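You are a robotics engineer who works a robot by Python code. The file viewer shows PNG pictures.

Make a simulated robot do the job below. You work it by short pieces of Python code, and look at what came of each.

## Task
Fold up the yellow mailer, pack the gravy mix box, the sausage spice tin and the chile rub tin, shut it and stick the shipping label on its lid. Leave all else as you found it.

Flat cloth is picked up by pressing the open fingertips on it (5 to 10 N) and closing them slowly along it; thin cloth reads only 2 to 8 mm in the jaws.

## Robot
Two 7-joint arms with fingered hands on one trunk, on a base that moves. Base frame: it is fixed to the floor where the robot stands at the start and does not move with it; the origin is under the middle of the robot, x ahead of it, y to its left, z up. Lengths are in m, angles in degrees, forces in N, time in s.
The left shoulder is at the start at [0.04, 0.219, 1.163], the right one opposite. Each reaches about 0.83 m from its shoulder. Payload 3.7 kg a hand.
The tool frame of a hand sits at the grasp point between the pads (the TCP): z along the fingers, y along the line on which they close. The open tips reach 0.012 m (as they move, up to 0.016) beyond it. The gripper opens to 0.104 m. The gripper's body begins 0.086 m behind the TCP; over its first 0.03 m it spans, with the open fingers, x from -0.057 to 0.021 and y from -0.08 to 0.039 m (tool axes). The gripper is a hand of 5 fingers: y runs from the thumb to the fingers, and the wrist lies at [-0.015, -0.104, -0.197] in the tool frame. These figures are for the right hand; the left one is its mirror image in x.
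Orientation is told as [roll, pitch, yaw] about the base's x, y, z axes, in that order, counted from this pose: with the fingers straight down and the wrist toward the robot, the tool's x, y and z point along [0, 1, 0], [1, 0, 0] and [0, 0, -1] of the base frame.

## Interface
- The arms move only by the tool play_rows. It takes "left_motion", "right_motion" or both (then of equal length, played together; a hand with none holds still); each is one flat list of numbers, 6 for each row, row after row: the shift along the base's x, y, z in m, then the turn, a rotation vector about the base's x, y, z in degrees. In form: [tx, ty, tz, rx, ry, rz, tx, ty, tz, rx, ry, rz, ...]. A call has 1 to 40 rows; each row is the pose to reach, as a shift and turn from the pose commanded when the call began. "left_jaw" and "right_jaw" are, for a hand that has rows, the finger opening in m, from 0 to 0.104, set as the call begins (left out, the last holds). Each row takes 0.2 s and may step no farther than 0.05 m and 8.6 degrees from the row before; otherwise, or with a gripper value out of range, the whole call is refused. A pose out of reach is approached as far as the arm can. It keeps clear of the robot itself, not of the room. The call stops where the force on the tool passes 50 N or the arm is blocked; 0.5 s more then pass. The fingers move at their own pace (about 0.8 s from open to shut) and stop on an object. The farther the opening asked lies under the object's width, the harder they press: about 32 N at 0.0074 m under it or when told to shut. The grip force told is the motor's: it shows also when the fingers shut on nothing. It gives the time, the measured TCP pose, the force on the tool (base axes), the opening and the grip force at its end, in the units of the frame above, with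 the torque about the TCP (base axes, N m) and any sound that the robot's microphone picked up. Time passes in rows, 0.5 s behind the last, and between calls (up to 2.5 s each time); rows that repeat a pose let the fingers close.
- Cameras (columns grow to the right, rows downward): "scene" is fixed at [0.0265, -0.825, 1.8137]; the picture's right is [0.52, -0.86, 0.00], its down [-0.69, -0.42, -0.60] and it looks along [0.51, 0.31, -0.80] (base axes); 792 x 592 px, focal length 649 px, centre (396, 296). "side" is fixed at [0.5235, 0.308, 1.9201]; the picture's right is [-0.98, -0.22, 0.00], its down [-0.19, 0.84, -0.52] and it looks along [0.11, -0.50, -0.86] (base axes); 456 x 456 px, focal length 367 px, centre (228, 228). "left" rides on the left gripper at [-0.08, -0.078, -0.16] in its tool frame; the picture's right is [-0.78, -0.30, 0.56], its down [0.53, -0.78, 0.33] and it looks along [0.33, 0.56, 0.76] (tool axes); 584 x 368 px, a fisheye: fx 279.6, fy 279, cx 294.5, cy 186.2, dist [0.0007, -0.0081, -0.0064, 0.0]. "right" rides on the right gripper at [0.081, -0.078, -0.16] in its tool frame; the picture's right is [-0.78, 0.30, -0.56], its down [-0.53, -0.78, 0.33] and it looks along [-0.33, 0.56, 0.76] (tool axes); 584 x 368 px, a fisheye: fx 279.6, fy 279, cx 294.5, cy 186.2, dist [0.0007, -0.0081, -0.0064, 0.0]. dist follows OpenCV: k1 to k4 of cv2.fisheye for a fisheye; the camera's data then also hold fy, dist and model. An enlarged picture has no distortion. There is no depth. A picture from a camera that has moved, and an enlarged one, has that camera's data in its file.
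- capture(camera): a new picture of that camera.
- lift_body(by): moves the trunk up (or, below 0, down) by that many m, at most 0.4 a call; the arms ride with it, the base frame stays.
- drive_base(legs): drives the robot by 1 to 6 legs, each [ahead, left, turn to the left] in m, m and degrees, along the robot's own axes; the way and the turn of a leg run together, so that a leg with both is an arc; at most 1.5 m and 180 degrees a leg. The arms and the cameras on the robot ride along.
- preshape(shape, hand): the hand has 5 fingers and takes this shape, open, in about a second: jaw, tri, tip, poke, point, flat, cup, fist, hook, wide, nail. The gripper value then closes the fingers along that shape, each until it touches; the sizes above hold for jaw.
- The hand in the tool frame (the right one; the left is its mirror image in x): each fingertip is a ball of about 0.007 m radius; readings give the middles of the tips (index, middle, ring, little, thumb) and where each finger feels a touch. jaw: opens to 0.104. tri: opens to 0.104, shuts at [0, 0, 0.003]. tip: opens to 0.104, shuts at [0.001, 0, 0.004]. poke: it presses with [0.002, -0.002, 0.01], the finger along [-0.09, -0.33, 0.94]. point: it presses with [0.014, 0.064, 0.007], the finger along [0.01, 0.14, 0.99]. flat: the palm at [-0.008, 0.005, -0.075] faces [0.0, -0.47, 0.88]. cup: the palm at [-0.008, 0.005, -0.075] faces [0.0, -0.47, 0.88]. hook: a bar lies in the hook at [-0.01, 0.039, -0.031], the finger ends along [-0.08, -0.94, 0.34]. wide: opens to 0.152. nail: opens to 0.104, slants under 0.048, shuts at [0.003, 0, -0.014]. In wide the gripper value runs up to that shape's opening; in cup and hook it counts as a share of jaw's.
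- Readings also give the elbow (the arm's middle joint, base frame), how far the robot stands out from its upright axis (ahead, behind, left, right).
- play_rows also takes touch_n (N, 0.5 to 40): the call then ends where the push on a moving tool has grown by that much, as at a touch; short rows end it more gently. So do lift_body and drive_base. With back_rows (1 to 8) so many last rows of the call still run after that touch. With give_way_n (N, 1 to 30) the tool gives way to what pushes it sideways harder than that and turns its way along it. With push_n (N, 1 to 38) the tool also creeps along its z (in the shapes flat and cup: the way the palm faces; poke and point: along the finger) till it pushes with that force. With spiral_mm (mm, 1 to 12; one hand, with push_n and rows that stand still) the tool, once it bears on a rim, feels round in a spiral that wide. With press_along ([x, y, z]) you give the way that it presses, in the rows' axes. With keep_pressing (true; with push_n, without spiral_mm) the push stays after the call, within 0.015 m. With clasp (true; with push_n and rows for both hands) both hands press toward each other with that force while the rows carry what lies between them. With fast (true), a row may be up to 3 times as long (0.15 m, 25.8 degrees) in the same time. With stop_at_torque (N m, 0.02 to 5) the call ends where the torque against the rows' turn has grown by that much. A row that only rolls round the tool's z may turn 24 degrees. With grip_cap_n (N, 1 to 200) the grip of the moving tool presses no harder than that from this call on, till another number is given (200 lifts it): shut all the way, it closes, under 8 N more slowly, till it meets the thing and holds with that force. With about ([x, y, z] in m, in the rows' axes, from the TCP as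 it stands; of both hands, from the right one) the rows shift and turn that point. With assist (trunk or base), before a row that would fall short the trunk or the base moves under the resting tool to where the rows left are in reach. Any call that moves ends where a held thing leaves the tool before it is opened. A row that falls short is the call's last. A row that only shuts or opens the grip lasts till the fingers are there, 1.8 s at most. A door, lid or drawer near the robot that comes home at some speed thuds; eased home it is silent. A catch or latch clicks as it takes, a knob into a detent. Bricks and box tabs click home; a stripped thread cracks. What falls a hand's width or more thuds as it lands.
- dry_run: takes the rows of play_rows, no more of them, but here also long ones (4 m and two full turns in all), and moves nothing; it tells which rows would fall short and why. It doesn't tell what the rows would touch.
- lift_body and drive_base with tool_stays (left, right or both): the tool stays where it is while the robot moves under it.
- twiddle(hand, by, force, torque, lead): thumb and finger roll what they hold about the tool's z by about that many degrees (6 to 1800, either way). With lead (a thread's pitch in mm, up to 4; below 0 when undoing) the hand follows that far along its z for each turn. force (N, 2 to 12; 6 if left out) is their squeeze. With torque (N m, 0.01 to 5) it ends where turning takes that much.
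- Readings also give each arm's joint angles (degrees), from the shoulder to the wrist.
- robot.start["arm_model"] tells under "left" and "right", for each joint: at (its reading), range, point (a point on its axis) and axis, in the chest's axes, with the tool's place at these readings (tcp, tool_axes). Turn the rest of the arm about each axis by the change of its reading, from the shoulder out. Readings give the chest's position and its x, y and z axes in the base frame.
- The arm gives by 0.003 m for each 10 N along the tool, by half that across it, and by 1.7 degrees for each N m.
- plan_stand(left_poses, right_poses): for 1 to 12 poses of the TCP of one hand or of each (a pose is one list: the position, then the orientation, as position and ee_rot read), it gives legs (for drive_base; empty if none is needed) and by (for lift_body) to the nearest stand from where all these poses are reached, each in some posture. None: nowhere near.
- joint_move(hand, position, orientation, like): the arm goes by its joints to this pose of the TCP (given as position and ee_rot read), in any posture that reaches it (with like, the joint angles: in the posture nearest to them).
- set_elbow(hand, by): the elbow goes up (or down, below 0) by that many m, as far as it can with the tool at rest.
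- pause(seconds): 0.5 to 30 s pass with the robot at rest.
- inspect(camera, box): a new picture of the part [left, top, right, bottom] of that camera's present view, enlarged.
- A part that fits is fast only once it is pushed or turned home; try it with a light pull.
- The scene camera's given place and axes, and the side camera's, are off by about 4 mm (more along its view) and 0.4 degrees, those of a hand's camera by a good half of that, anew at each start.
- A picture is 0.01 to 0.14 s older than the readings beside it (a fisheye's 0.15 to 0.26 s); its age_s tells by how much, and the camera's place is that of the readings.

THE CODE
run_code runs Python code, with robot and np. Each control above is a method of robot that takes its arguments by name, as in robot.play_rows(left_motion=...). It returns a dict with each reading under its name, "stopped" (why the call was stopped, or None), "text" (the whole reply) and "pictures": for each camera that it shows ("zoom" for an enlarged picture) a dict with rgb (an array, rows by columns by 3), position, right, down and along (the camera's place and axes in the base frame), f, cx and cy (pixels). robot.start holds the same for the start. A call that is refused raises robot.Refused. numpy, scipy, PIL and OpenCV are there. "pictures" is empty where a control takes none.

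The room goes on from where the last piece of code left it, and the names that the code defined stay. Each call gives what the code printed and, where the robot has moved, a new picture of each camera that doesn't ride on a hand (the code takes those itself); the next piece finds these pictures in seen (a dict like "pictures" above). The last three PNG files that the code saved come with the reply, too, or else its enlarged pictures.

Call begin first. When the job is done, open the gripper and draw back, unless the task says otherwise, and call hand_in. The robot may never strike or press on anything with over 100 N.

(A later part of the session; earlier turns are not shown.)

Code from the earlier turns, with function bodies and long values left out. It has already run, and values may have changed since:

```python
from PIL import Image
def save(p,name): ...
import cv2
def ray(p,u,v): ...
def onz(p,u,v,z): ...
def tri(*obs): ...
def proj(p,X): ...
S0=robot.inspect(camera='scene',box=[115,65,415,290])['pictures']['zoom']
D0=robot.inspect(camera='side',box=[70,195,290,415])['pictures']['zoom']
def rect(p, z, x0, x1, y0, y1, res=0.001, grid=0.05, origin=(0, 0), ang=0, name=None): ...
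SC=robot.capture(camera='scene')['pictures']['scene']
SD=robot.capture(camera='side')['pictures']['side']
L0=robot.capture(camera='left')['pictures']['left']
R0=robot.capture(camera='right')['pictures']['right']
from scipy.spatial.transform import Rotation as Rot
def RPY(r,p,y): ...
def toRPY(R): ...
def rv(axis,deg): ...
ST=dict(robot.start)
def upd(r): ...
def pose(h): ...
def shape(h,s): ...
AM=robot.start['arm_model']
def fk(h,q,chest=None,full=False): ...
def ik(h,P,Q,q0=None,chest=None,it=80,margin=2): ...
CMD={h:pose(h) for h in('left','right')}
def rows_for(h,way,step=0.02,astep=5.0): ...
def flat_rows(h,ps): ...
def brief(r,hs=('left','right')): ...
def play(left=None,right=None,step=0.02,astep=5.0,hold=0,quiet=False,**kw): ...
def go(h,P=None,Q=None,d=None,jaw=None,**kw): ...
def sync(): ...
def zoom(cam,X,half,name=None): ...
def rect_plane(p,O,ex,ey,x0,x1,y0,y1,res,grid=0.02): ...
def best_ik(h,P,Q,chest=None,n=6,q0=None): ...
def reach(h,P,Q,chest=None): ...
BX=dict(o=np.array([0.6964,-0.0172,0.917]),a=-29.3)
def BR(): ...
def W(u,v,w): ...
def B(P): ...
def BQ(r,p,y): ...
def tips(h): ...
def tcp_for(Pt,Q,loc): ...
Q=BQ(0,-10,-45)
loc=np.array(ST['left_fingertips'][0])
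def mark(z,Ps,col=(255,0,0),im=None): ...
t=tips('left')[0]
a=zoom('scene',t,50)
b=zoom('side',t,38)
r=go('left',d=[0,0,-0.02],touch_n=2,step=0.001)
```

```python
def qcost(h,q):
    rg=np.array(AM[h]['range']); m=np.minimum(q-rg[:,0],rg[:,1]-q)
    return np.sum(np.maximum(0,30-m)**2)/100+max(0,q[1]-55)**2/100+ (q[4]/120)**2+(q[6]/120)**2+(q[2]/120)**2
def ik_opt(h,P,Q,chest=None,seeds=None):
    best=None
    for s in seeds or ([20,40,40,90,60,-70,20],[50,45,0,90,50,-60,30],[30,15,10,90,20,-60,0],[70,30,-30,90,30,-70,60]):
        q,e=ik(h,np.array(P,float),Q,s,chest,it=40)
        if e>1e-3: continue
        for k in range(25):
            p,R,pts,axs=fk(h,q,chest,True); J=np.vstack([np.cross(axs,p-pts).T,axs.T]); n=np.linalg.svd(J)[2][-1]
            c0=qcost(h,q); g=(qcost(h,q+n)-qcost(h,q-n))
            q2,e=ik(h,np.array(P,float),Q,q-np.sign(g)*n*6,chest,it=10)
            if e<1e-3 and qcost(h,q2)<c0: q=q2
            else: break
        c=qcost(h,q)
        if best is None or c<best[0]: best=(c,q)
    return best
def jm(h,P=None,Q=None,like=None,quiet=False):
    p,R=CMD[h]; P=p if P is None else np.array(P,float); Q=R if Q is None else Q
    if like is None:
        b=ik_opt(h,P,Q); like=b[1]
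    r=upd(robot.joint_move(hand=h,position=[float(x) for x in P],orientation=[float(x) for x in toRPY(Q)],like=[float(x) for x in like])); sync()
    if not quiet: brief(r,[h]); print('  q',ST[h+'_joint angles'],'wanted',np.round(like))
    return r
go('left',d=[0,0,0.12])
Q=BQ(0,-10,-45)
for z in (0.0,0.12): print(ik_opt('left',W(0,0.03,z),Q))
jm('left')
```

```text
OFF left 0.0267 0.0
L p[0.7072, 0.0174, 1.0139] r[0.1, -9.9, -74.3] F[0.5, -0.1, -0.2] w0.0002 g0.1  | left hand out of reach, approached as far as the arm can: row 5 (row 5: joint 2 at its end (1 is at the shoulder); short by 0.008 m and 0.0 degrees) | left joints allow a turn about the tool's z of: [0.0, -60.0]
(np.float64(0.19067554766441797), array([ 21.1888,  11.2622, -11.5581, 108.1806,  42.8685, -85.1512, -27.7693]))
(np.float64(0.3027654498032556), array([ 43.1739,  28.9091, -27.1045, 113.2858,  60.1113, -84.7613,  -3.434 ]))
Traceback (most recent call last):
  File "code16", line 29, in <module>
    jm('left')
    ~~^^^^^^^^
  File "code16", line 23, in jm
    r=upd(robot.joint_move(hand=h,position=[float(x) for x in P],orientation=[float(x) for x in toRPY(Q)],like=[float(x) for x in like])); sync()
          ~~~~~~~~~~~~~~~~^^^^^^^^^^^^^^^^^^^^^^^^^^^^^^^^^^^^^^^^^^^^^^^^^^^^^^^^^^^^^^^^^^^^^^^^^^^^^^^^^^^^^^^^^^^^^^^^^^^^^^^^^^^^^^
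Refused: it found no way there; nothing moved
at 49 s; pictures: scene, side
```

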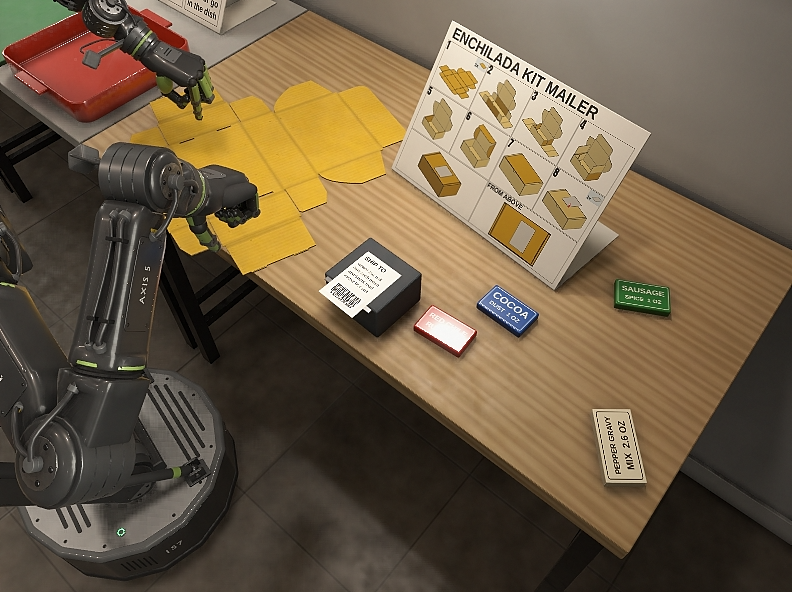

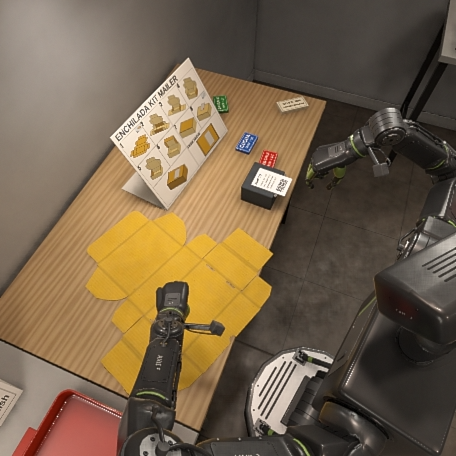

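```python
go('left',[0.66,0.20,1.13],RPY(0,-10,-51.5)); print(ST['left_joint angles'],ST['left_elbow'])
b=ik_opt('left',*CMD['left']); print(b)
q0=np.array(ST['left_joint angles'])
for s in np.linspace(0,1,6):
    p,R,pts,_=fk('left',q0+(b[1]-q0)*s,None,True); print(p,pts[3])
```

```text
L p[0.6611, 0.2016, 1.1292] r[0.0, -10.0, -51.5] F[-0.4, -0.3, -0.4] w0.0002 g0.0  | left joints allow a turn about the tool's z of: [280.0, 0.0]
[6.9, 147.2, -16.2, 138.5, 22.4, 8.5, 104.2] [0.4019, 0.4583, 1.4852]
(np.float64(7.263886582086553), array([ 29.4921,  61.9777,   6.6288, 138.4203,  81.7091, -90.6242,  20.9584]))
[0.6598 0.203  1.1281] [0.401  0.4609 1.4829]
[0.7146 0.1905 1.1683] [0.4186 0.5275 1.4202]
[0.7437 0.2027 1.1869] [0.4419 0.5694 1.3417]
[0.7426 0.2139 1.1763] [0.4706 0.5825 1.2563]
[0.7117 0.2106 1.1514] [0.5027 0.5654 1.1731]
[0.6599 0.2    1.1299] [0.5346 0.5199 1.1007]
at 52 s; pictures: scene, side
```

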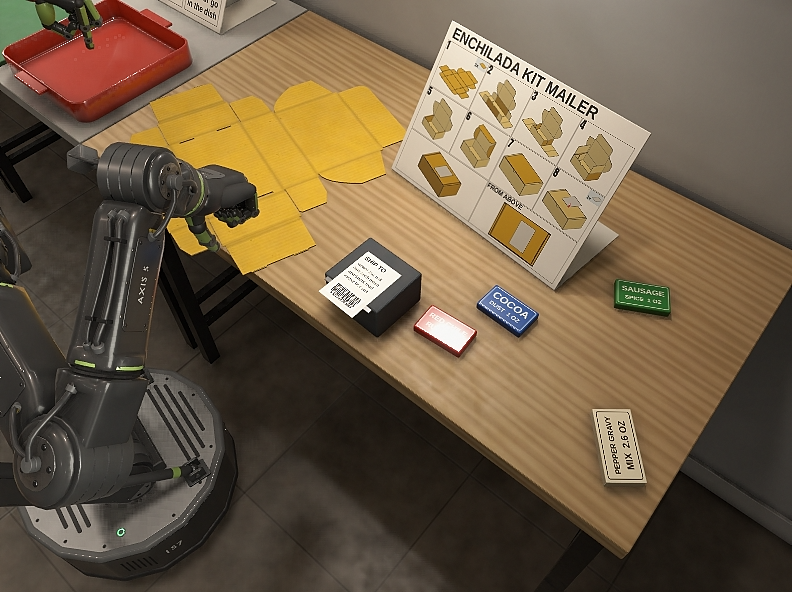

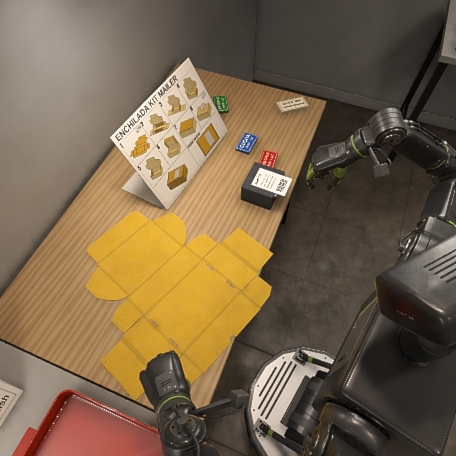

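```python
jm('left',W(0,0.10,0.17),BQ(0,-10,-45))
go('left',W(0,0.03,0.08),BQ(0,-10,-45)); print(ST['left_joint angles'],ST['left_elbow'])
```

```text
L p[0.7471, 0.0704, 1.0864] r[-0.1, -10.1, -74.4] F[0.6, 0.2, 0.0] w0.0002 g0.0 
  q [58.2, 50.0, -38.8, 109.6, 82.1, -73.0, -5.0] wanted [ 50.  39. -24. 109.  74. -86.  -8.]
L p[0.7104, 0.0083, 0.9966] r[-0.1, -10.0, -74.3] F[0.0, -0.4, 0.0] w0.0002 g0.0  | left joints allow a turn about the tool's z of: [180.0, -80.0]
[49.4, 42.5, -46.7, 113.2, 65.3, -64.9, 2.3] [0.6031, 0.408, 1.0724]
at 58 s; pictures: scene, side
```

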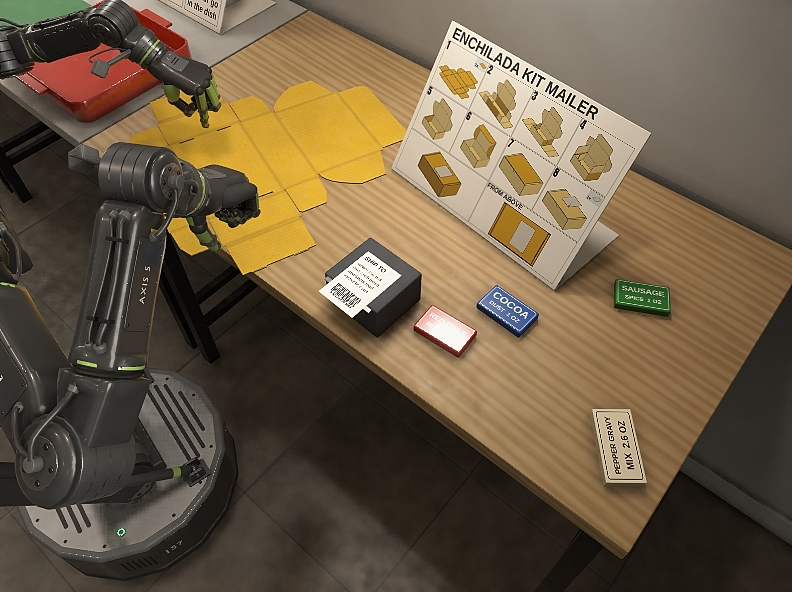

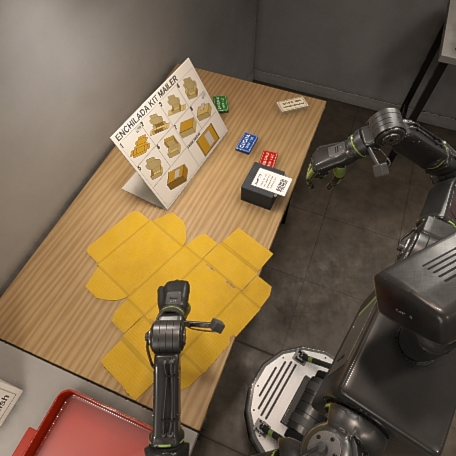

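```python
def elbow(h,by):
    r=upd(robot.set_elbow(hand=h,by=by)); print(h,'elbow',ST[h+'_elbow'],ST[h+'_joint angles']); return r
elbow('left',0.07)
go('left',W(0,0.03,0.008)); print(ST['left_joint angles'],ST['left_elbow'])
r=go('left',d=[0,0,-0.025],touch_n=2,step=0.001)
print(tips('left')[0],B(tips('left')[0]),ST['left_joint angles'],ST['left_elbow'])
```

```text
left elbow [0.6217, 0.4288, 1.1412] [67.5, 50.0, -70.4, 113.3, 70.7, -50.8, 9.4]
L p[0.7095, 0.01, 0.9255] r[-0.1, -9.9, -74.3] F[0.5, 0.6, 0.2] w0.0002 g0.1  | left joints allow a turn about the tool's z of: [180.0, -150.0]
[59.1, 49.1, -73.1, 109.8, 63.8, -43.2, 7.2] [0.6114, 0.4295, 1.1104]
L p[0.7097, 0.0099, 0.913] r[-0.1, -9.9, -74.3] F[-0.4, 0.0, 0.5] w0.0002 g0.1  STOP: stopped in row 15 (left hand): the force on the tool changed by as much as was asked; the commanded pose now lies on the row's line, as far along as the tool got | left joints allow a turn about the tool's z of: [180.0, -100.0] | stopped in row 15 (left hand): the force on the tool changed by as much as was asked; the commanded pose now lies on the row's line, as far along as the tool got
[0.7067 0.011  0.9106] [-0.0049  0.0297 -0.0064] [57.9, 48.6, -73.5, 108.6, 63.0, -41.9, 6.6] [0.6131, 0.4294, 1.1024]
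at 64 s; pictures: scene, side
```

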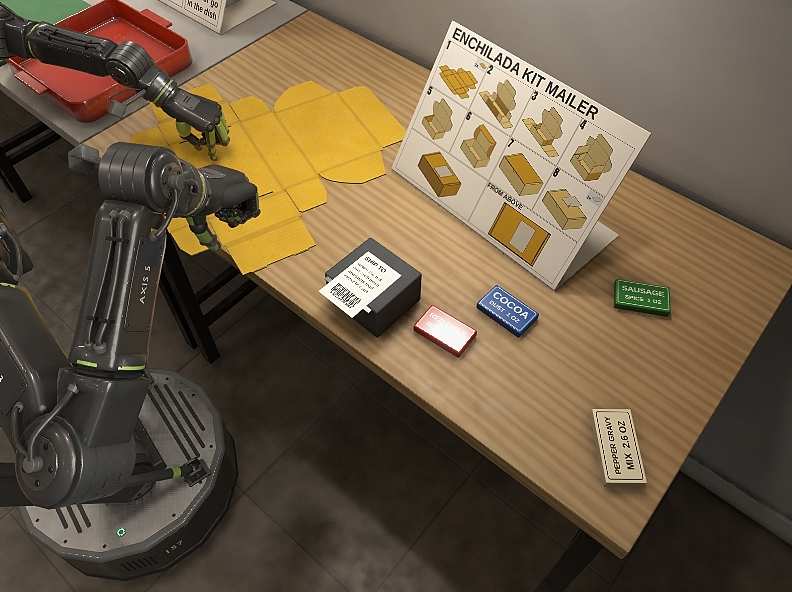

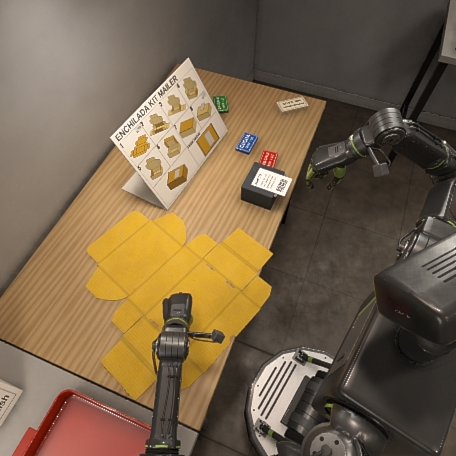

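```python
_brief=brief
def brief(r,hs=('left','right')):
    s=''
    for h in hs:
        s+='%s p%s r%s F%s w%.4f g%.1f '%(h[0].upper(),r[h+'_position'],r[h+'_ee_rot'],r[h+'_contact_force'],r[h+'_gripper_width'],r[h+'_finger_force'])
        for k in r:
            if k.startswith(h) and 'touch' in k: s+='%s=%s '%(k[len(h)+1:],r[k])
    known=('time_s','left_','right_','trunk travel','robot x','stands out','chest ','left joints allow','right joints allow')
    ex=[l.split('; the commanded pose')[0] for l in r['text'].split('\n') if not l.startswith(known) and l.strip()]
    if ex: s+=' | '+' | '.join(ex)
    elif r.get('stopped'): s+=' STOP: '+str(r['stopped'])
    print(s)
r=go('left',d=[0,0,-0.02],touch_n=4,step=0.001)
print(tips('left')[0],ST['left_fingertips'][0]); print([k for k in r if 'left' in k])
t=tips('left')[0]
a=zoom('scene',t,50)
Image.fromarray(mark(a,[t])).save('a.png')
```

```text
L p[0.7089, 0.0099, 0.9136] r[-0.1, -9.9, -74.3] F[-0.8, 1.1, 2.3] w0.0002 g0.0 touch=[[-0.005, 0.0042, 0.0108], None, None, None, None]  | stopped in row 4 (left hand): the force on the tool changed by as much as was asked
[0.7068 0.0093 0.9117] [-0.0022, -0.0003, 0.0019]
['left_position', 'left_ee_rot', 'left_contact_force', 'left_torque', 'left_gripper_width', 'left_finger_force', 'left_shape', 'left_fingertips', 'left_touch', 'left_joint angles', 'left_elbow', "left joints allow a turn about the tool's z of", 'trunk travel left (down, up)', 'stopped in row 4 (left hand)']
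at 65 s; pictures: scene, side, a.png
```

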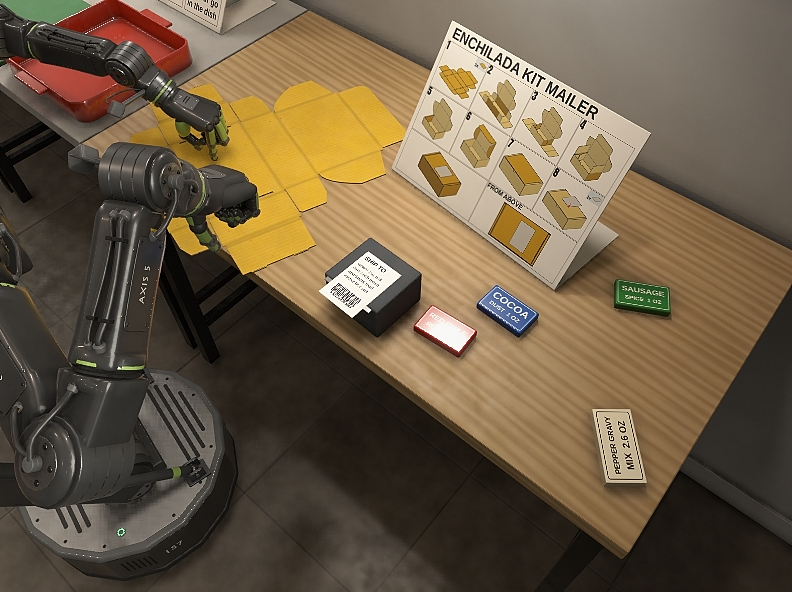

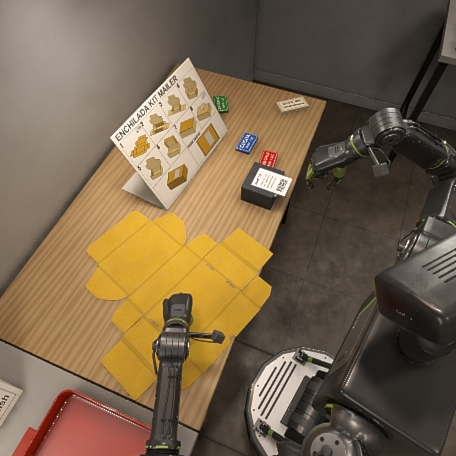

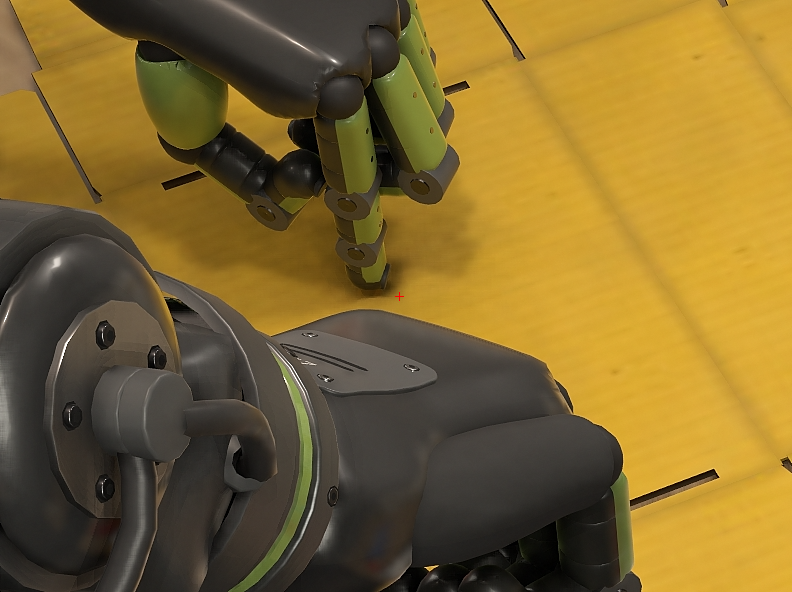

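```python
CAL=[('scene',a,'tipL',t.copy())]
BX['o'][2]=0.900
def cap(c): return robot.capture(camera=c)['pictures'][c]
VW=[]
def handview(h):
    robot.pause(seconds=0.5)
    z=robot.inspect(camera=h,box=[60,0,524,292])['pictures']['zoom']; f=cap(h); VW.append((h,f,z,pose(h))); return z
go('left',W(-0.02,0.08,0.18),quiet=True); handview('left')
go('left',W(-0.05,0.14,0.2),BQ(0,0,-80),quiet=True); handview('left')
go('left',W(-0.14,0.17,0.2),BQ(0,0,-10),quiet=True); handview('left'); print(ST['left_joint angles'],ST['left_elbow'])
print(ik_opt('right',W(-0.1,-0.15,0.2),BQ(0,0,20)))
jm('right',W(-0.1,-0.17,0.2),BQ(0,0,20)); handview('right')
go('right',W(-0.05,-0.15,0.17),BQ(0,0,60),quiet=True); handview('right'); print(ST['right_joint angles'],ST['right_elbow'])
ims=[v[1]['rgb'] for v in VW]+[VW[0][2]['rgb']]
print([i.shape for i in ims])
Image.fromarray(np.vstack([np.hstack(ims[:2]),np.hstack(ims[2:4]),np.hstack([ims[4],cv2.resize(ims[5],(584,368))])])).save('a.png')
```

```text
[76.8, 80.6, -56.9, 140.1, 78.9, -76.9, 42.7] [0.5257, 0.5553, 1.222]
(np.float64(7.534751763879575), array([107.8346,  39.4355, -89.4763, 138.6404,  70.9916, -85.929 ,  88.8859]))
R p[0.5272, -0.1139, 1.0995] r[0.0, 0.1, -9.4] F[0.0, -0.3, -0.7] w0.0294 g0.1 
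  q [105.4, 43.4, -86.0, 140.7, 71.5, -87.7, 86.2] wanted [108.  44. -89. 141.  71. -85.  86.]
[94.5, 51.1, -86.8, 125.2, 80.8, -59.4, 25.7] [0.2985, -0.4151, 1.2491]
[(368, 584, 3), (368, 584, 3), (368, 584, 3), (368, 584, 3), (368, 584, 3), (584, 584, 3)]
at 82 s; pictures: scene, side, a.png
```

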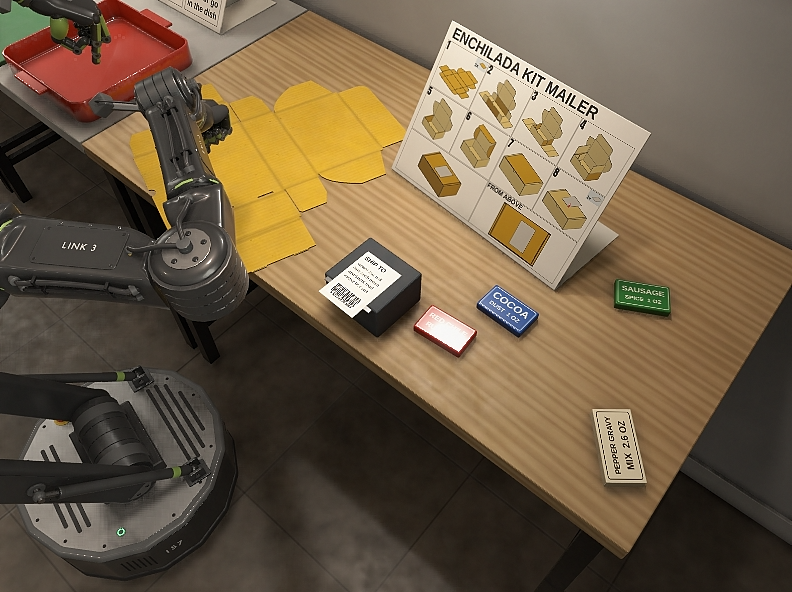

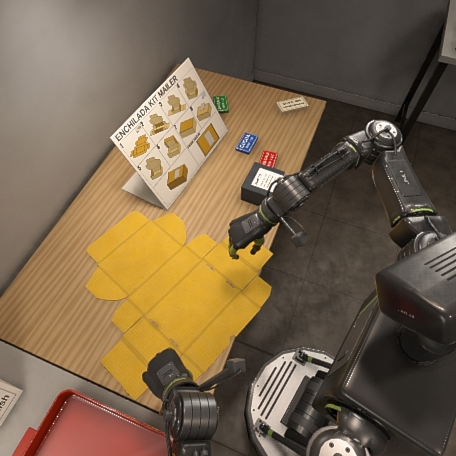

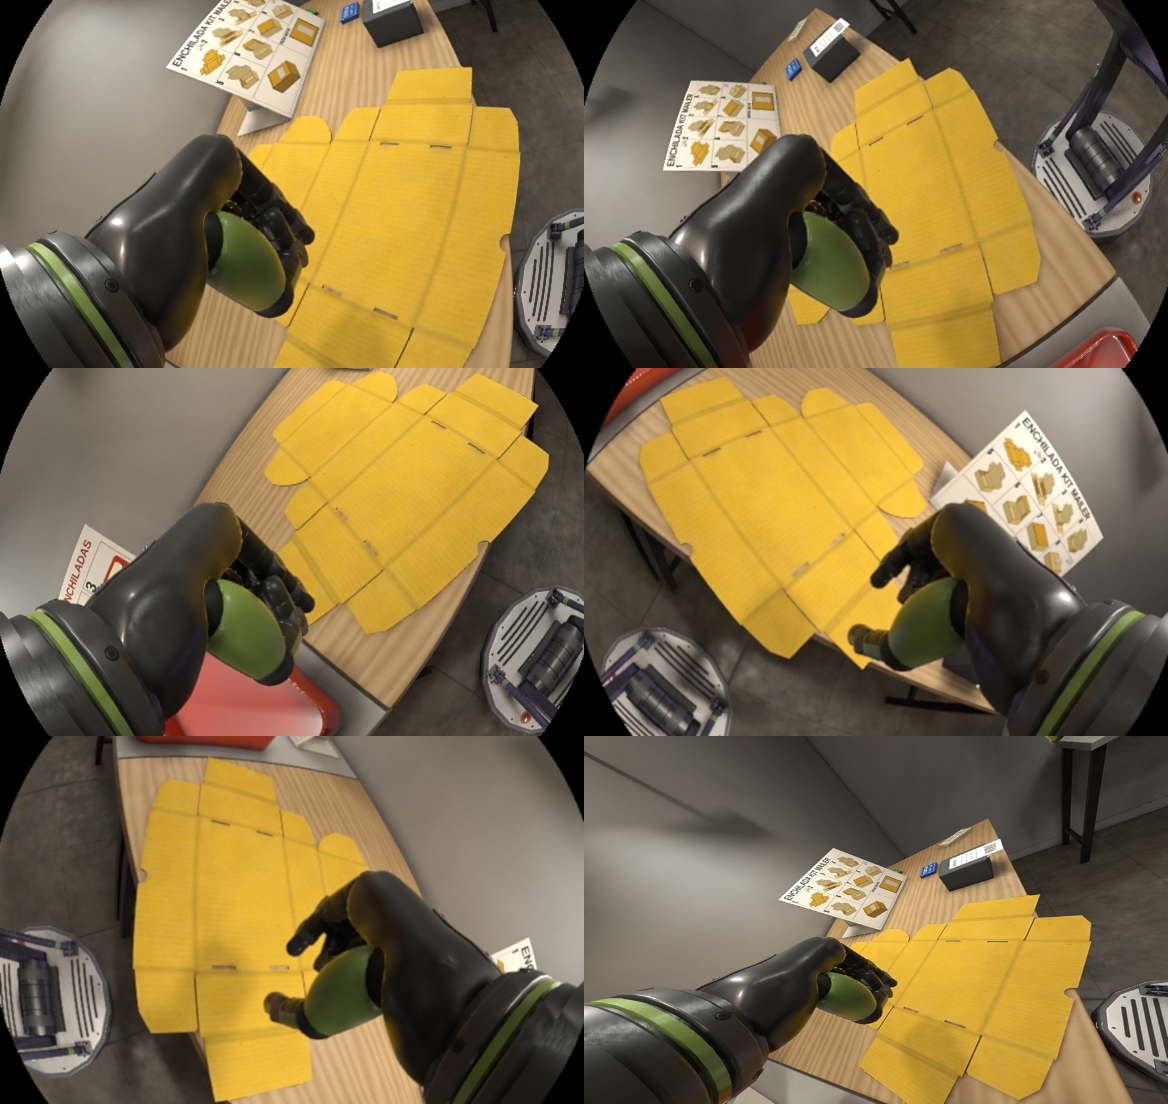

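```python
from scipy.optimize import least_squares
def yel(im):
    im=im.astype(np.float32); R_,G_,B_=im[...,0],im[...,1],im[...,2]
    s=(G_-B_)/(G_+20)
    return np.clip((s-0.42)/0.18,0,1)*np.clip((G_-70)/50,0,1)
res=0.0005; ext=(-0.22,0.44,-0.33,0.33); org=(0.6964,-0.0172); ang=-29.3
def pix2P(c,r_,z):
    x=ext[1]-(r_+.5)*res; y=ext[3]-(c+.5)*res; cs,sn=np.cos(np.radians(ang)),np.sin(np.radians(ang))
    return np.array([org[0]+cs*x-sn*y,org[1]+sn*x+cs*y,z])
ref=yel(rect(S0,0.92,*ext,res=res,grid=0,origin=org,ang=ang))
feats=[(0.04,0.114),(-0.042,0.114),(0.04,-0.114),(-0.042,-0.114),(-0.15,0),(0.07,0.279),(-0.073,0.279),(0.07,-0.279),(-0.073,-0.279),(0.14,0.18),(0.14,-0.18),(-0.14,0.18),(-0.14,-0.18),(0.27,0.176),(0.27,-0.176),(0.3,0.11),(0.3,-0.11),(0.363,0.097),(0.152,0.12),(0.152,-0.12),(0.077,0.195),(0.077,-0.195),(-0.08,0.195),(-0.08,-0.195)]
OBS=[]
views=[('scene',S0,0.92),('side',D0,0.92),('left',L0,0.903),('right',R0,0.903)]+[(h,f,0.903) for h,f,z,ps in VW]
for vi,(cn,p,z) in enumerate(views):
    full=rect(p,z,*ext,res=res,grid=0,origin=org,ang=ang); m=yel(full); n=0
    for fi,(u,v) in enumerate(feats):
        r_=int((ext[1]-u)/res);c=int((ext[3]-v)/res); k=40;s=45
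        T=cv2.GaussianBlur(ref,(0,0),1.5)[r_-k:r_+k+1,c-k:c+k+1]; I=m[r_-k-s:r_+k+s+1,c-k-s:c+k+s+1]
        if I.shape!=(2*(k+s)+1,)*2: continue
        M=cv2.matchTemplate(I,T,cv2.TM_CCOEFF_NORMED); _,mx,_,lc=cv2.minMaxLoc(M)
        if mx<(0.7 if fi<4 else 0.93) or min(lc)==0 or max(lc)==2*s: continue
        P=pix2P(c+lc[0]-s,r_+lc[1]-s,z); OBS.append((vi,fi,proj(p,P)[0])); n+=1
    print(cn,n,end='; ')
def corr(p,x):
    q=dict(p); Rc=np.array([p['right'],p['down'],p['along']]).T
    U,_,Vt=np.linalg.svd(Rc); Rc=U@Vt
    Rn=Rc@Rot.from_rotvec(x[3:]).as_matrix(); q['position']=np.array(p['position'])+Rc@x[:3]
    q['right'],q['down'],q['along']=Rn.T; return q
cams=['scene','side','left','right']
tipobs=[('scene',CAL[0][1],CAL[0][3],(367,276))]
def resid(x):
    cx={c:x[6*i:6*i+6] for i,c in enumerate(cams)}; F=x[24:].reshape(-1,2); out=[]
    vs=[corr(p,cx[cn]) for cn,p,z in views]
    for vi,fi,uv in OBS:
        P=np.r_[F[fi],0.9035]; o=vs[vi]['position']; d=np.linalg.norm(P-o)
        out+=list((proj(vs[vi],P)[0]-uv)*d/vs[vi]['f']/(0.0006 if vi<2 else 0.0012))
    for cn,p,P,uv in tipobs: out+=list((proj(corr(p,cx[cn]),P)[0]-uv)/4)
    for c in cams:
        k=1 if c in('scene','side') else .55
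        out+=list(cx[c][:3]/(k*np.array([.004,.004,.008])))+list(cx[c][3:]/np.radians(.4*k))
    return np.array(out)
x0=np.r_[np.zeros(24),np.array([W(u,v,0)[:2] for u,v in feats]).ravel()]
sol=least_squares(resid,x0,loss='soft_l1',x_scale=0.001)
CX={c:sol.x[6*i:6*i+6] for i,c in enumerate(cams)}
print(); 
for c in cams: print(c,CX[c][:3]*1000,np.degrees(CX[c][3:]))
rr=resid(sol.x); print('rms',np.sqrt(np.mean(rr**2)),np.median(np.abs(rr)),rr[-26:-24])
F=sol.x[24:].reshape(-1,2); print(F[:4],F[:4].mean(0))
```

```text
scene 24; side 24; left 17; right 7; left 15; left 17; left 19; right 20; right 17; 
scene [2.8568 3.5966 6.5179] [-0.242   0.2882  0.1648]
side [-0.9904  0.3234 -3.2947] [0.0378 0.0202 0.2358]
left [-1.3768  0.6992  0.6687] [0.0099 0.1757 0.0353]
right [ 1.6862 -0.7451 -0.9325] [-0.3013 -0.0078  0.0036]
rms 4.227754660456186 0.3745160136685891 [-1.325  -2.2635]
[[ 0.7943  0.0563]
 [ 0.723   0.0973]
 [ 0.682  -0.1418]
 [ 0.6104 -0.1011]] [ 0.7024 -0.0223]
at 82 s; pictures: none, as the robot has not moved
```

```python
e=np.linalg.norm(rr[:2*len(OBS)].reshape(-1,2),axis=1); OBS=[o for o,k in zip(OBS,e) if k<3]; print(len(OBS),len(e))
sol=least_squares(resid,sol.x,loss='soft_l1',x_scale=0.001); CX={c:sol.x[6*i:6*i+6] for i,c in enumerate(cams)}
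rr=resid(sol.x); print('rms',np.sqrt(np.mean(rr**2)),rr[-26:-24])
for c in cams: print(c,CX[c][:3]*1000,np.degrees(CX[c][3:]))
F=sol.x[24:].reshape(-1,2); c0=F[:4].mean(0); d=(F[0]+F[1]-F[2]-F[3])/2; a0=np.degrees(np.arctan2(d[1],d[0]))-90; print(c0,a0,np.linalg.norm(d))
BX['o']=np.r_[c0,0.900];BX['a']=a0
def cap(c): return corr(robot.capture(camera=c)['pictures'][c],CX[c])
SCc=corr(SC,CX['scene']);SDc=corr(SD,CX['side'])
def zoom(cam,X,half,name=None):
    p={'scene':SCc,'side':SDc}[cam] if cam in('scene','side') else cap(cam)
    u,v=proj(p,X)[0]; H,Wd=p['rgb'].shape[:2]; hw=half*Wd/H if cam in('scene','side') else half
    u=np.clip(u,hw,Wd-hw);v=np.clip(v,half,H-half)
    z=corr(robot.inspect(camera=cam,box=[int(u-hw),int(v-half),int(u+hw),int(v+half)])['pictures']['zoom'],CX[cam])
    if name: save(z,name)
    return z
im=rect(corr(S0,CX['scene']),0.9035,-0.17,0.39,-0.3,0.02,res=0.0004,grid=0.02,origin=c0,ang=a0,name='a.png')
for uv in [(84,146),(300,330),(625,557),(306,11),(791,247)]: print('edge',onz(SCc,*uv,0.900))
for uv in [(197,432),(326,101)]: print('edge side',onz(SDc,*uv,0.900))
```

```text
143 160
rms 0.5664818271096599 [-1.2903 -2.2431]
scene [1.3876 3.3542 5.7988] [-0.2549  0.3516  0.1703]
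side [-1.0924  0.3568 -2.9064] [0.043  0.0128 0.2183]
left [-1.2904  0.4603  0.8072] [-0.0023  0.1664  0.0482]
right [ 1.8184  0.0472 -0.6251] [-0.2297 -0.0555  0.0494]
[ 0.7025 -0.0224] -29.59644311063073 0.22791459093457084
edge [0.603  0.2736 0.9   ]
edge [ 0.4609 -0.3836  0.9   ]
edge [ 0.3887 -0.9712  0.9   ]
edge [1.266  0.1794 0.9   ]
edge [ 1.0754 -1.0519  0.9   ]
edge side [0.6078 0.2896 0.9   ]
edge side [ 0.3979 -0.9755  0.9   ]
at 82 s; pictures: a.png
```

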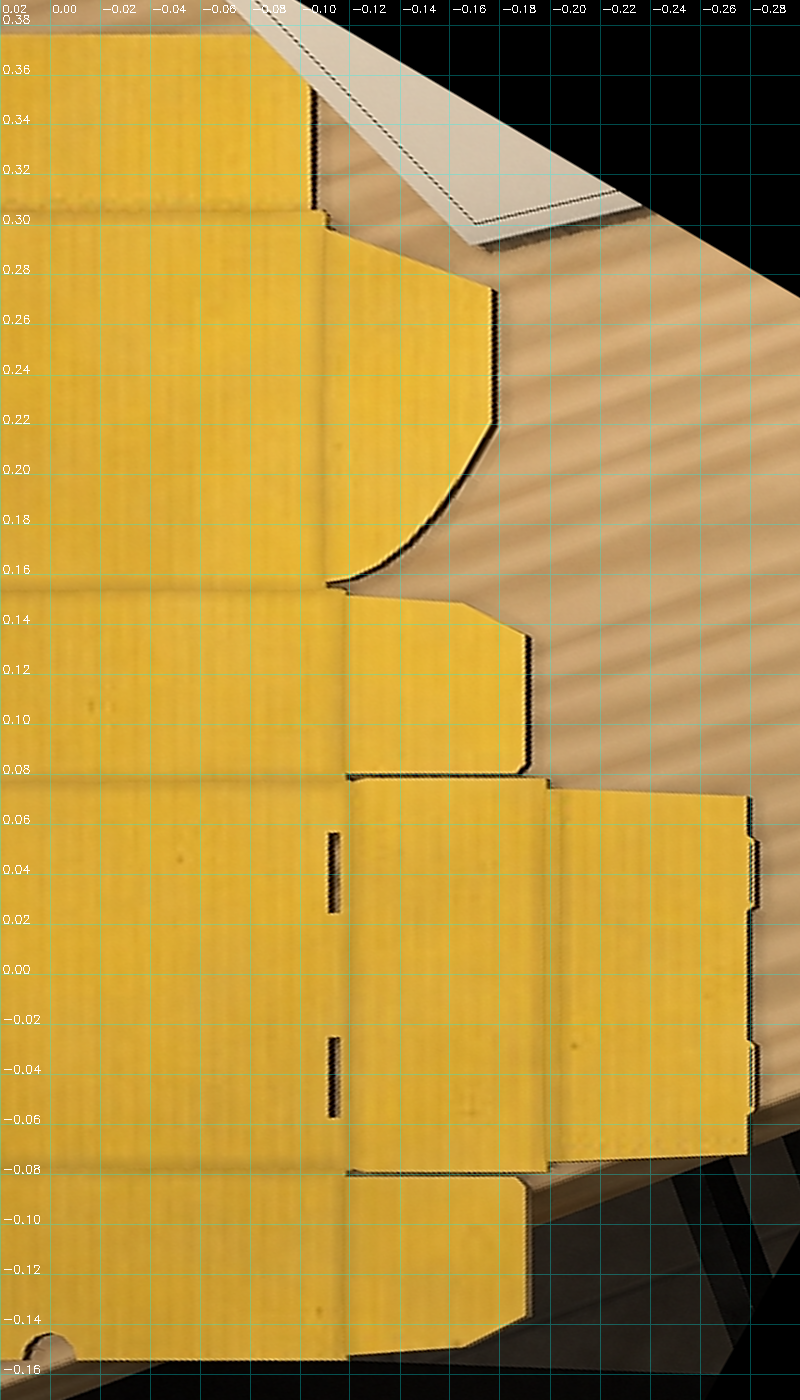

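```python
TH=0.003
A=dict(F=0,Bk=0,lid=0,tuck=0,wL=0,wR=0,eFL=0,eFR=0,eBL=0,eBR=0,sL=0,rL=0,iL=0,sR=0,rR=0,iR=0)
def hinge(p,ax,deg):
    T=np.eye(4);R=rv(ax,deg);p=np.array([p[0],p[1],TH/2]);T[:3,:3]=R;T[:3,3]=p-R@p;return T
def panels(A=A):
    T={};poly={}
    T['base']=np.eye(4);poly['base']=[(-.0775,-.1215),(.0775,-.1215),(.0775,.1215),(-.0775,.1215)]
    T['F']=hinge((-.0775,0),[0,1,0],A['F']);poly['F']=[(-.0775,-.1185),(-.154,-.1185),(-.154,.1185),(-.0775,.1185)]
    T['Bk']=hinge((.0775,0),[0,-1,0],A['Bk']);poly['Bk']=[(.0775,-.1185),(.154,-.1185),(.154,.1185),(.0775,.1185)]
    T['lid']=T['Bk']@hinge((.154,0),[0,-1,0],A['lid']);poly['lid']=[(.154,-.11),(.3055,-.11),(.3055,.11),(.154,.11)]
    T['tuck']=T['lid']@hinge((.3055,0),[0,-1,0],A['tuck']);poly['tuck']=[(.3055,-.104),(.358,-.104),(.371,-.099),(.376,-.086),(.376,.086),(.371,.099),(.358,.104),(.3055,.104)]
    for n,s in(('L',1),('R',-1)):
        T['w'+n]=T['lid']@hinge((0,.11*s),[s,0,0],A['w'+n]);poly['w'+n]=[(u,v*s) for u,v in[(.157,.11),(.161,.125),(.172,.14),(.195,.16),(.221,.1765),(.274,.1765),(.298,.11)]]
        for m,k,par in(('F',-1,'F'),('B',1,'Bk')):
            T['e'+m+n]=T[par]@hinge((0,.1185*s),[s,0,0],A['e'+m+n]);poly['e'+m+n]=[(u*k,v*s) for u,v in[(.0805,.1185),(.0805,.187),(.084,.19),(.136,.19),(.1485,.165),(.152,.1185)]]
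        T['s'+n]=hinge((0,.1215*s),[s,0,0],A['s'+n]);poly['s'+n]=[(-.078,.1215*s),(-.078,.199*s),(.078,.199*s),(.078,.1215*s)]
        T['r'+n]=T['s'+n]@hinge((0,.199*s),[s,0,0],A['r'+n]);poly['r'+n]=[(-.0745,.199*s),(-.0745,.2065*s),(.0745,.2065*s),(.0745,.199*s)]
        T['i'+n]=T['r'+n]@hinge((0,.2065*s),[s,0,0],A['i'+n]);poly['i'+n]=[(-.0745,.2065*s),(-.0712,.279*s),(.0712,.279*s),(.0745,.2065*s)]
    return T,poly
def pp(name,u,v,w=TH/2,A=A):
    T,_=panels(A); return W(*(T[name]@np.array([u,v,w,1]))[:3])
def overlay(z,A=A,im=None,col=(0,0,255)):
    im=np.ascontiguousarray(z['rgb']).astype(np.uint8).copy() if im is None else im
    T,poly=panels(A)
    for n in T:
        P=np.array([W(*(T[n]@np.array([u,v,TH/2,1]))[:3]) for u,v in poly[n]]); P=np.vstack([P,P[:1]])
        Pd=np.vstack([np.linspace(P[i],P[i+1],6) for i in range(len(P)-1)])
        cv2.polylines(im,[np.round(proj(z,Pd)*4).astype(np.int32)],False,col,1,cv2.LINE_AA,2)
    return im
def look(c=(0.03,0,0.04),hs=95,hd=85,ov=True,name='a.png'):
    global ZS,ZD
    ZS=zoom('scene',W(*c),hs);ZD=zoom('side',W(*c),hd)
    a=overlay(ZS) if ov else ZS['rgb']; b=overlay(ZD) if ov else ZD['rgb']
    Image.fromarray(np.hstack([a,cv2.resize(b,(592,592),interpolation=cv2.INTER_CUBIC)])).save(name)
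def Fm(h):
    r=upd(robot.pause(seconds=0.5)); return np.array(r[h+'_contact_force'])
def st(h): print(h,'B',B(pose(h)[0]),'q',ST[h+'_joint angles'],'elbow',ST[h+'_elbow'])
go('right',W(-0.17,-0.2,0.12),BQ(0,-30,40),quiet=True); st('right')
go('left',W(0.0,0.06,0.1),BQ(0,-10,-60),quiet=True); st('left')
go('left',W(0.015,0.045,0.022),quiet=True)
r=go('left',d=[0,0,-0.015],touch_n=4,step=0.001); st('left')
r=go('left',push_n=10,keep_pressing=True,press_along=[0,0,-1],hold=6); print(ST['left_fingertips'][0])
look()
```

```text
OFF right 0.0828 22.3
right B [-0.0996 -0.1705  0.1521] q [86.3, 62.6, -87.0, 143.9, 54.4, -54.5, 47.1] elbow [0.2404, -0.432, 1.2199]
left B [0.0012 0.0566 0.0991] q [63.4, 49.2, -63.7, 101.7, 92.4, -54.9, -25.1] elbow [0.6204, 0.4273, 1.1394]
L p[0.738, 0.0068, 0.9124] r[0.2, -9.8, -89.5] F[0.2, -0.7, -0.6] w0.0002 g0.1  | stopped in row 13 (left hand): the force on the tool changed by as much as was asked
left B [0.0165 0.0429 0.0124] q [56.8, 43.8, -68.2, 93.3, 89.3, -46.6, -32.2] elbow [0.6158, 0.4079, 1.1015]
L p[0.7369, 0.0074, 0.9128] r[0.2, -10.2, -89.5] F[-3.4, 1.9, 11.1] w0.0002 g0.0 touch=[[-0.005, 0.0017, 0.0101], None, None, None, None] 
[-0.0021, -0.001, 0.0022]
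at 93 s; pictures: scene, side, a.png
```

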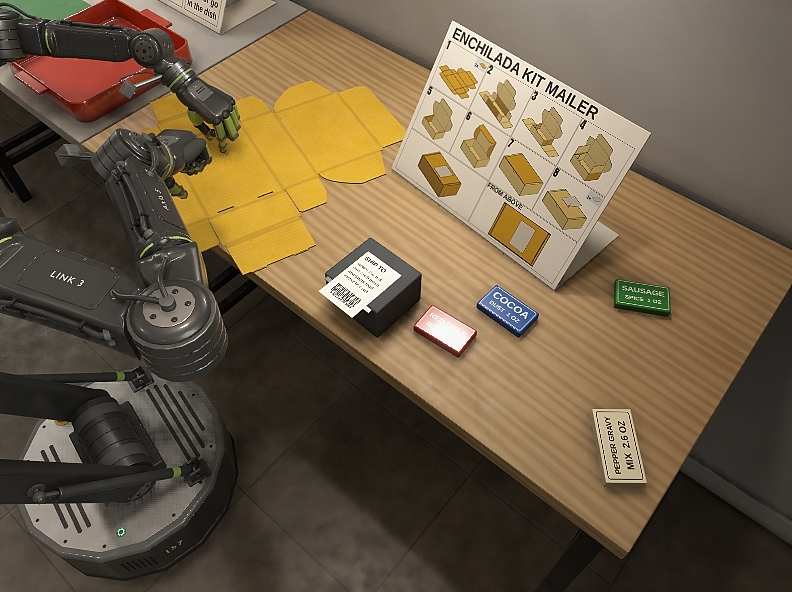

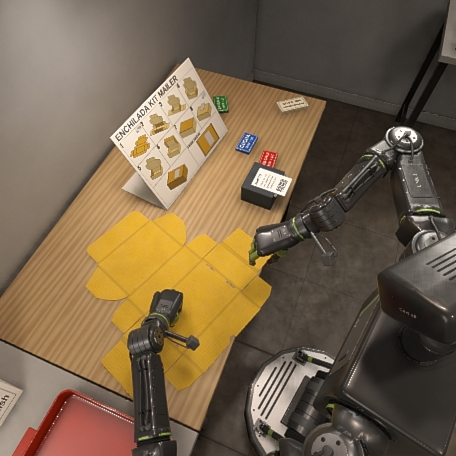

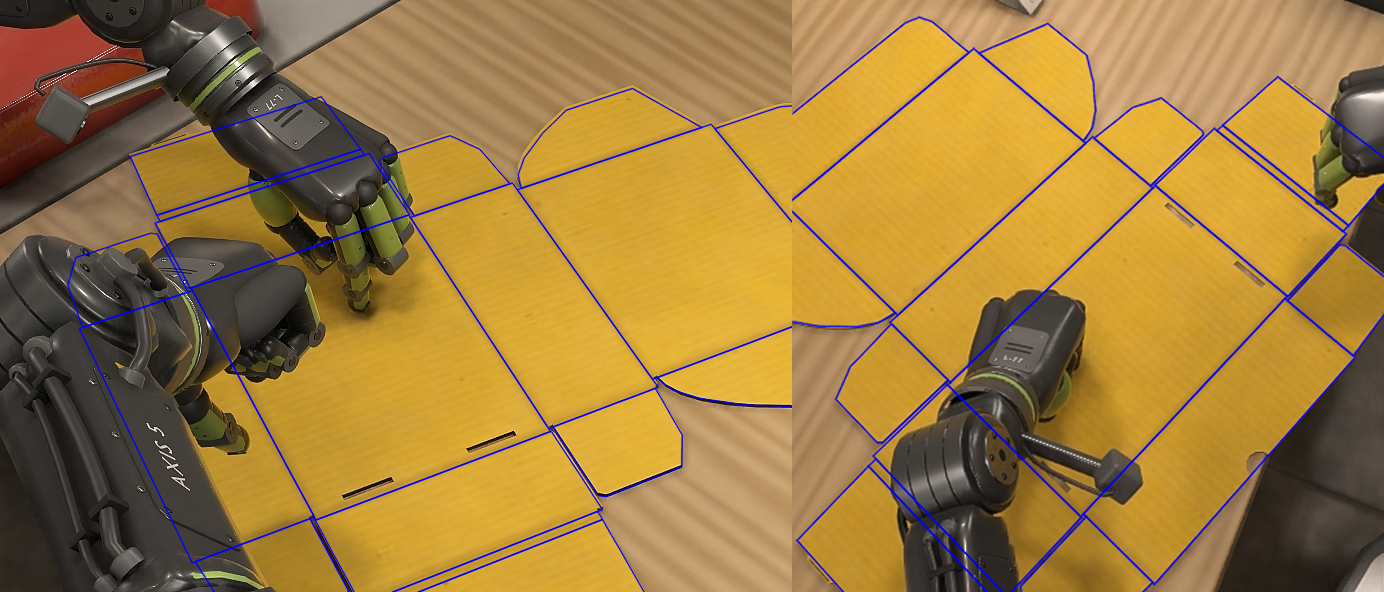

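```python
class Halt(Exception): pass
def play(left=None,right=None,step=0.02,astep=5.0,hold=0,quiet=False,ok=False,**kw):
    ps={h:rows_for(h,w,step,astep) for h,w in(('left',left),('right',right)) if w is not None}
    n=max(len(v) for v in ps.values())
    for h in ps: ps[h]=ps[h]+[ps[h][-1]]*(n-len(ps[h])+hold)
    n+=hold; bad=False
    for i in range(0,n,40):
        a={h+'_motion':flat_rows(h,ps[h][i:i+40]) for h in ps}
        r=upd(robot.play_rows(**a,**kw))
        for h in ps:
            tgt=ps[h][i:i+40][-1]; m=pose(h)
            off=np.linalg.norm(m[0]-tgt[0]); ao=np.degrees(np.linalg.norm(Rot.from_matrix(m[1]@tgt[1].T).as_rotvec()))
            soft='push_n' in kw or 'give_way_n' in kw
            if r['stopped'] or soft or off>0.008 or ao>4:
                CMD[h]=m
                if not r['stopped'] and not soft: print('OFF',h,round(off,4),round(ao,1)); bad=True
            else: CMD[h]=tgt
        if r['stopped'] or bad: break
    if not quiet or r['stopped'] or bad: brief(r,list(ps))
    if (bad or r['stopped']) and not ok: raise Halt()
    return r
def dry(h,way):
    ps=list(way)[:40]; r=robot.dry_run(**{h+'_motion':flat_rows(h,[(np.array(p),R) for p,R in ps])}); print(r['text'])
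def tp(Pb,Q,loc): return (W(*Pb)-Q@np.array(loc),Q)
shape('right','nail'); go('right',jaw=0.044,hold=4,quiet=True); THN=np.array(ST['right_fingertips'][4]); print(THN,ST['right_fingertips'][0])
def fpath(th,v=-0.085,yaw=35):
    r_=np.interp(th,[0,25,180],[0.066,0.057,0.057]); a=np.radians(th); off=0.0095
    u=-0.0775-r_*np.cos(a)-off*np.sin(a); w=0.0015+r_*np.sin(a)-off*np.cos(a)
    return tp((u,v,w),BQ(0,np.interp(th,[0,30,100,140],[-35,-35,-5,10]),yaw),THN)
Q=BQ(0,-35,35)
way=[tp((-0.14,-0.12,0.08),Q,THN),tp((-0.18,-0.10,0.04),Q,THN),tp((-0.18,-0.10,-0.014),Q,THN),tp((-0.145,-0.085,-0.014),Q,THN)]+[fpath(t) for t in range(0,131,10)]
dry('right',way)
```

```text
[ 0.0007 -0.0286 -0.0148] [0.001, 0.0301, -0.014]
right hand would fall short: row 1, 2, 3, 4, 5, 6 (row 1: joint 4 at its end (1 is at the shoulder); short by 0.095 m and 29.0 degrees; another posture of the arm reaches the last pose; with assist the robot looks for a place from which the rows are in reach)
right fingertips at the last pose, as now bent (base frame): [[0.677, -0.067, 0.944], [0.648, -0.08, 0.981], [0.648, -0.096, 0.988], [0.648, -0.107, 0.995], [0.619, -0.072, 0.95]]
at 97 s; pictures: scene, side
```

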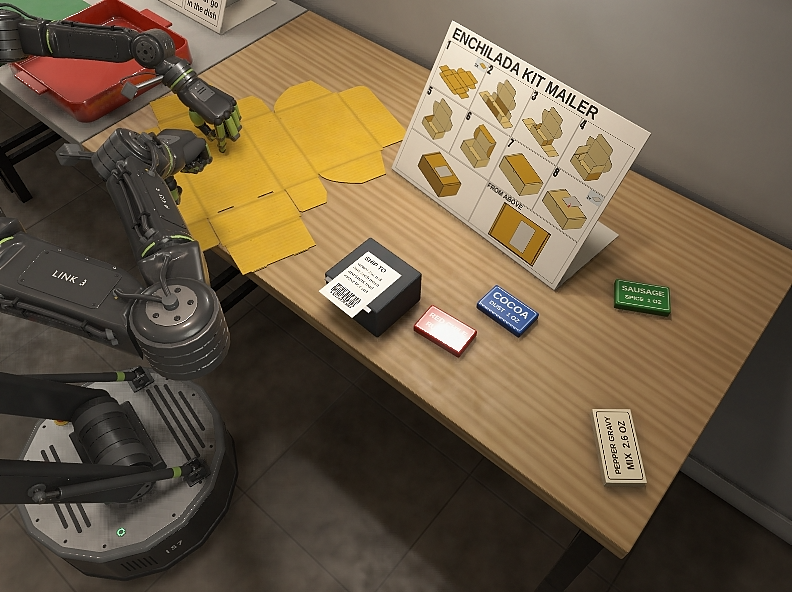

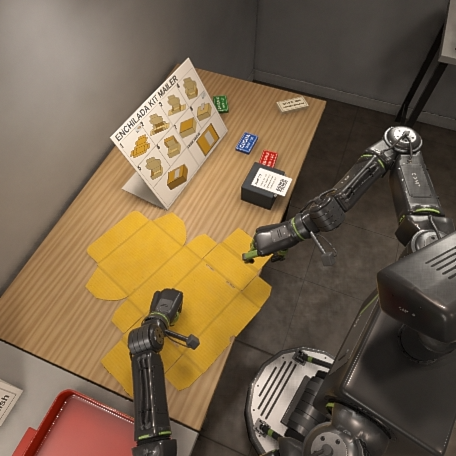

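```python
go('left',d=[0,0,0.06],quiet=True)
def drive_to(P,hd,**kw):
    x,y,h=ST['robot x, y, heading']; d=np.array(P[:2])-[x,y]; dh=hd-h
    # an arc leg: chord is turned by half the turn
    a=np.radians(h+dh/2); k=1 if abs(dh)<1e-3 else np.radians(dh/2)/np.sin(np.radians(dh/2))
    leg=[k*(d[0]*np.cos(a)+d[1]*np.sin(a)),k*(-d[0]*np.sin(a)+d[1]*np.cos(a)),dh]
    r=upd(robot.drive_base(legs=[[float(v) for v in leg]],**kw)); sync(); print('base',ST['robot x, y, heading'],'boxframe',B(np.r_[ST['robot x, y, heading'][:2],0.9])[:2],r['stopped'],ST['chest position'])
drive_to(W(-0.56,-0.09,0),-24)
st('left');st('right')
dry('right',way)
```

```text
base [0.1707, 0.1718, -23.8] boxframe [-0.5583 -0.0938] None [0.1741, 0.1739, 1.2282]
left B [-0.0636  0.0593  0.067 ] q [61.5, 45.1, -65.7, 96.8, 90.2, -52.0, -27.4] elbow [0.577, 0.463, 1.123]
right B [-0.187  -0.1502  0.1533] q [87.3, 62.2, -88.2, 143.9, 54.0, -54.4, 47.9] elbow [0.1621, -0.359, 1.2223]
every row is in reach
right fingertips at the last pose, as now bent (base frame): [[0.675, -0.068, 0.943], [0.646, -0.08, 0.98], [0.645, -0.096, 0.988], [0.646, -0.107, 0.995], [0.617, -0.073, 0.949]]
at 100 s; pictures: scene, side
```

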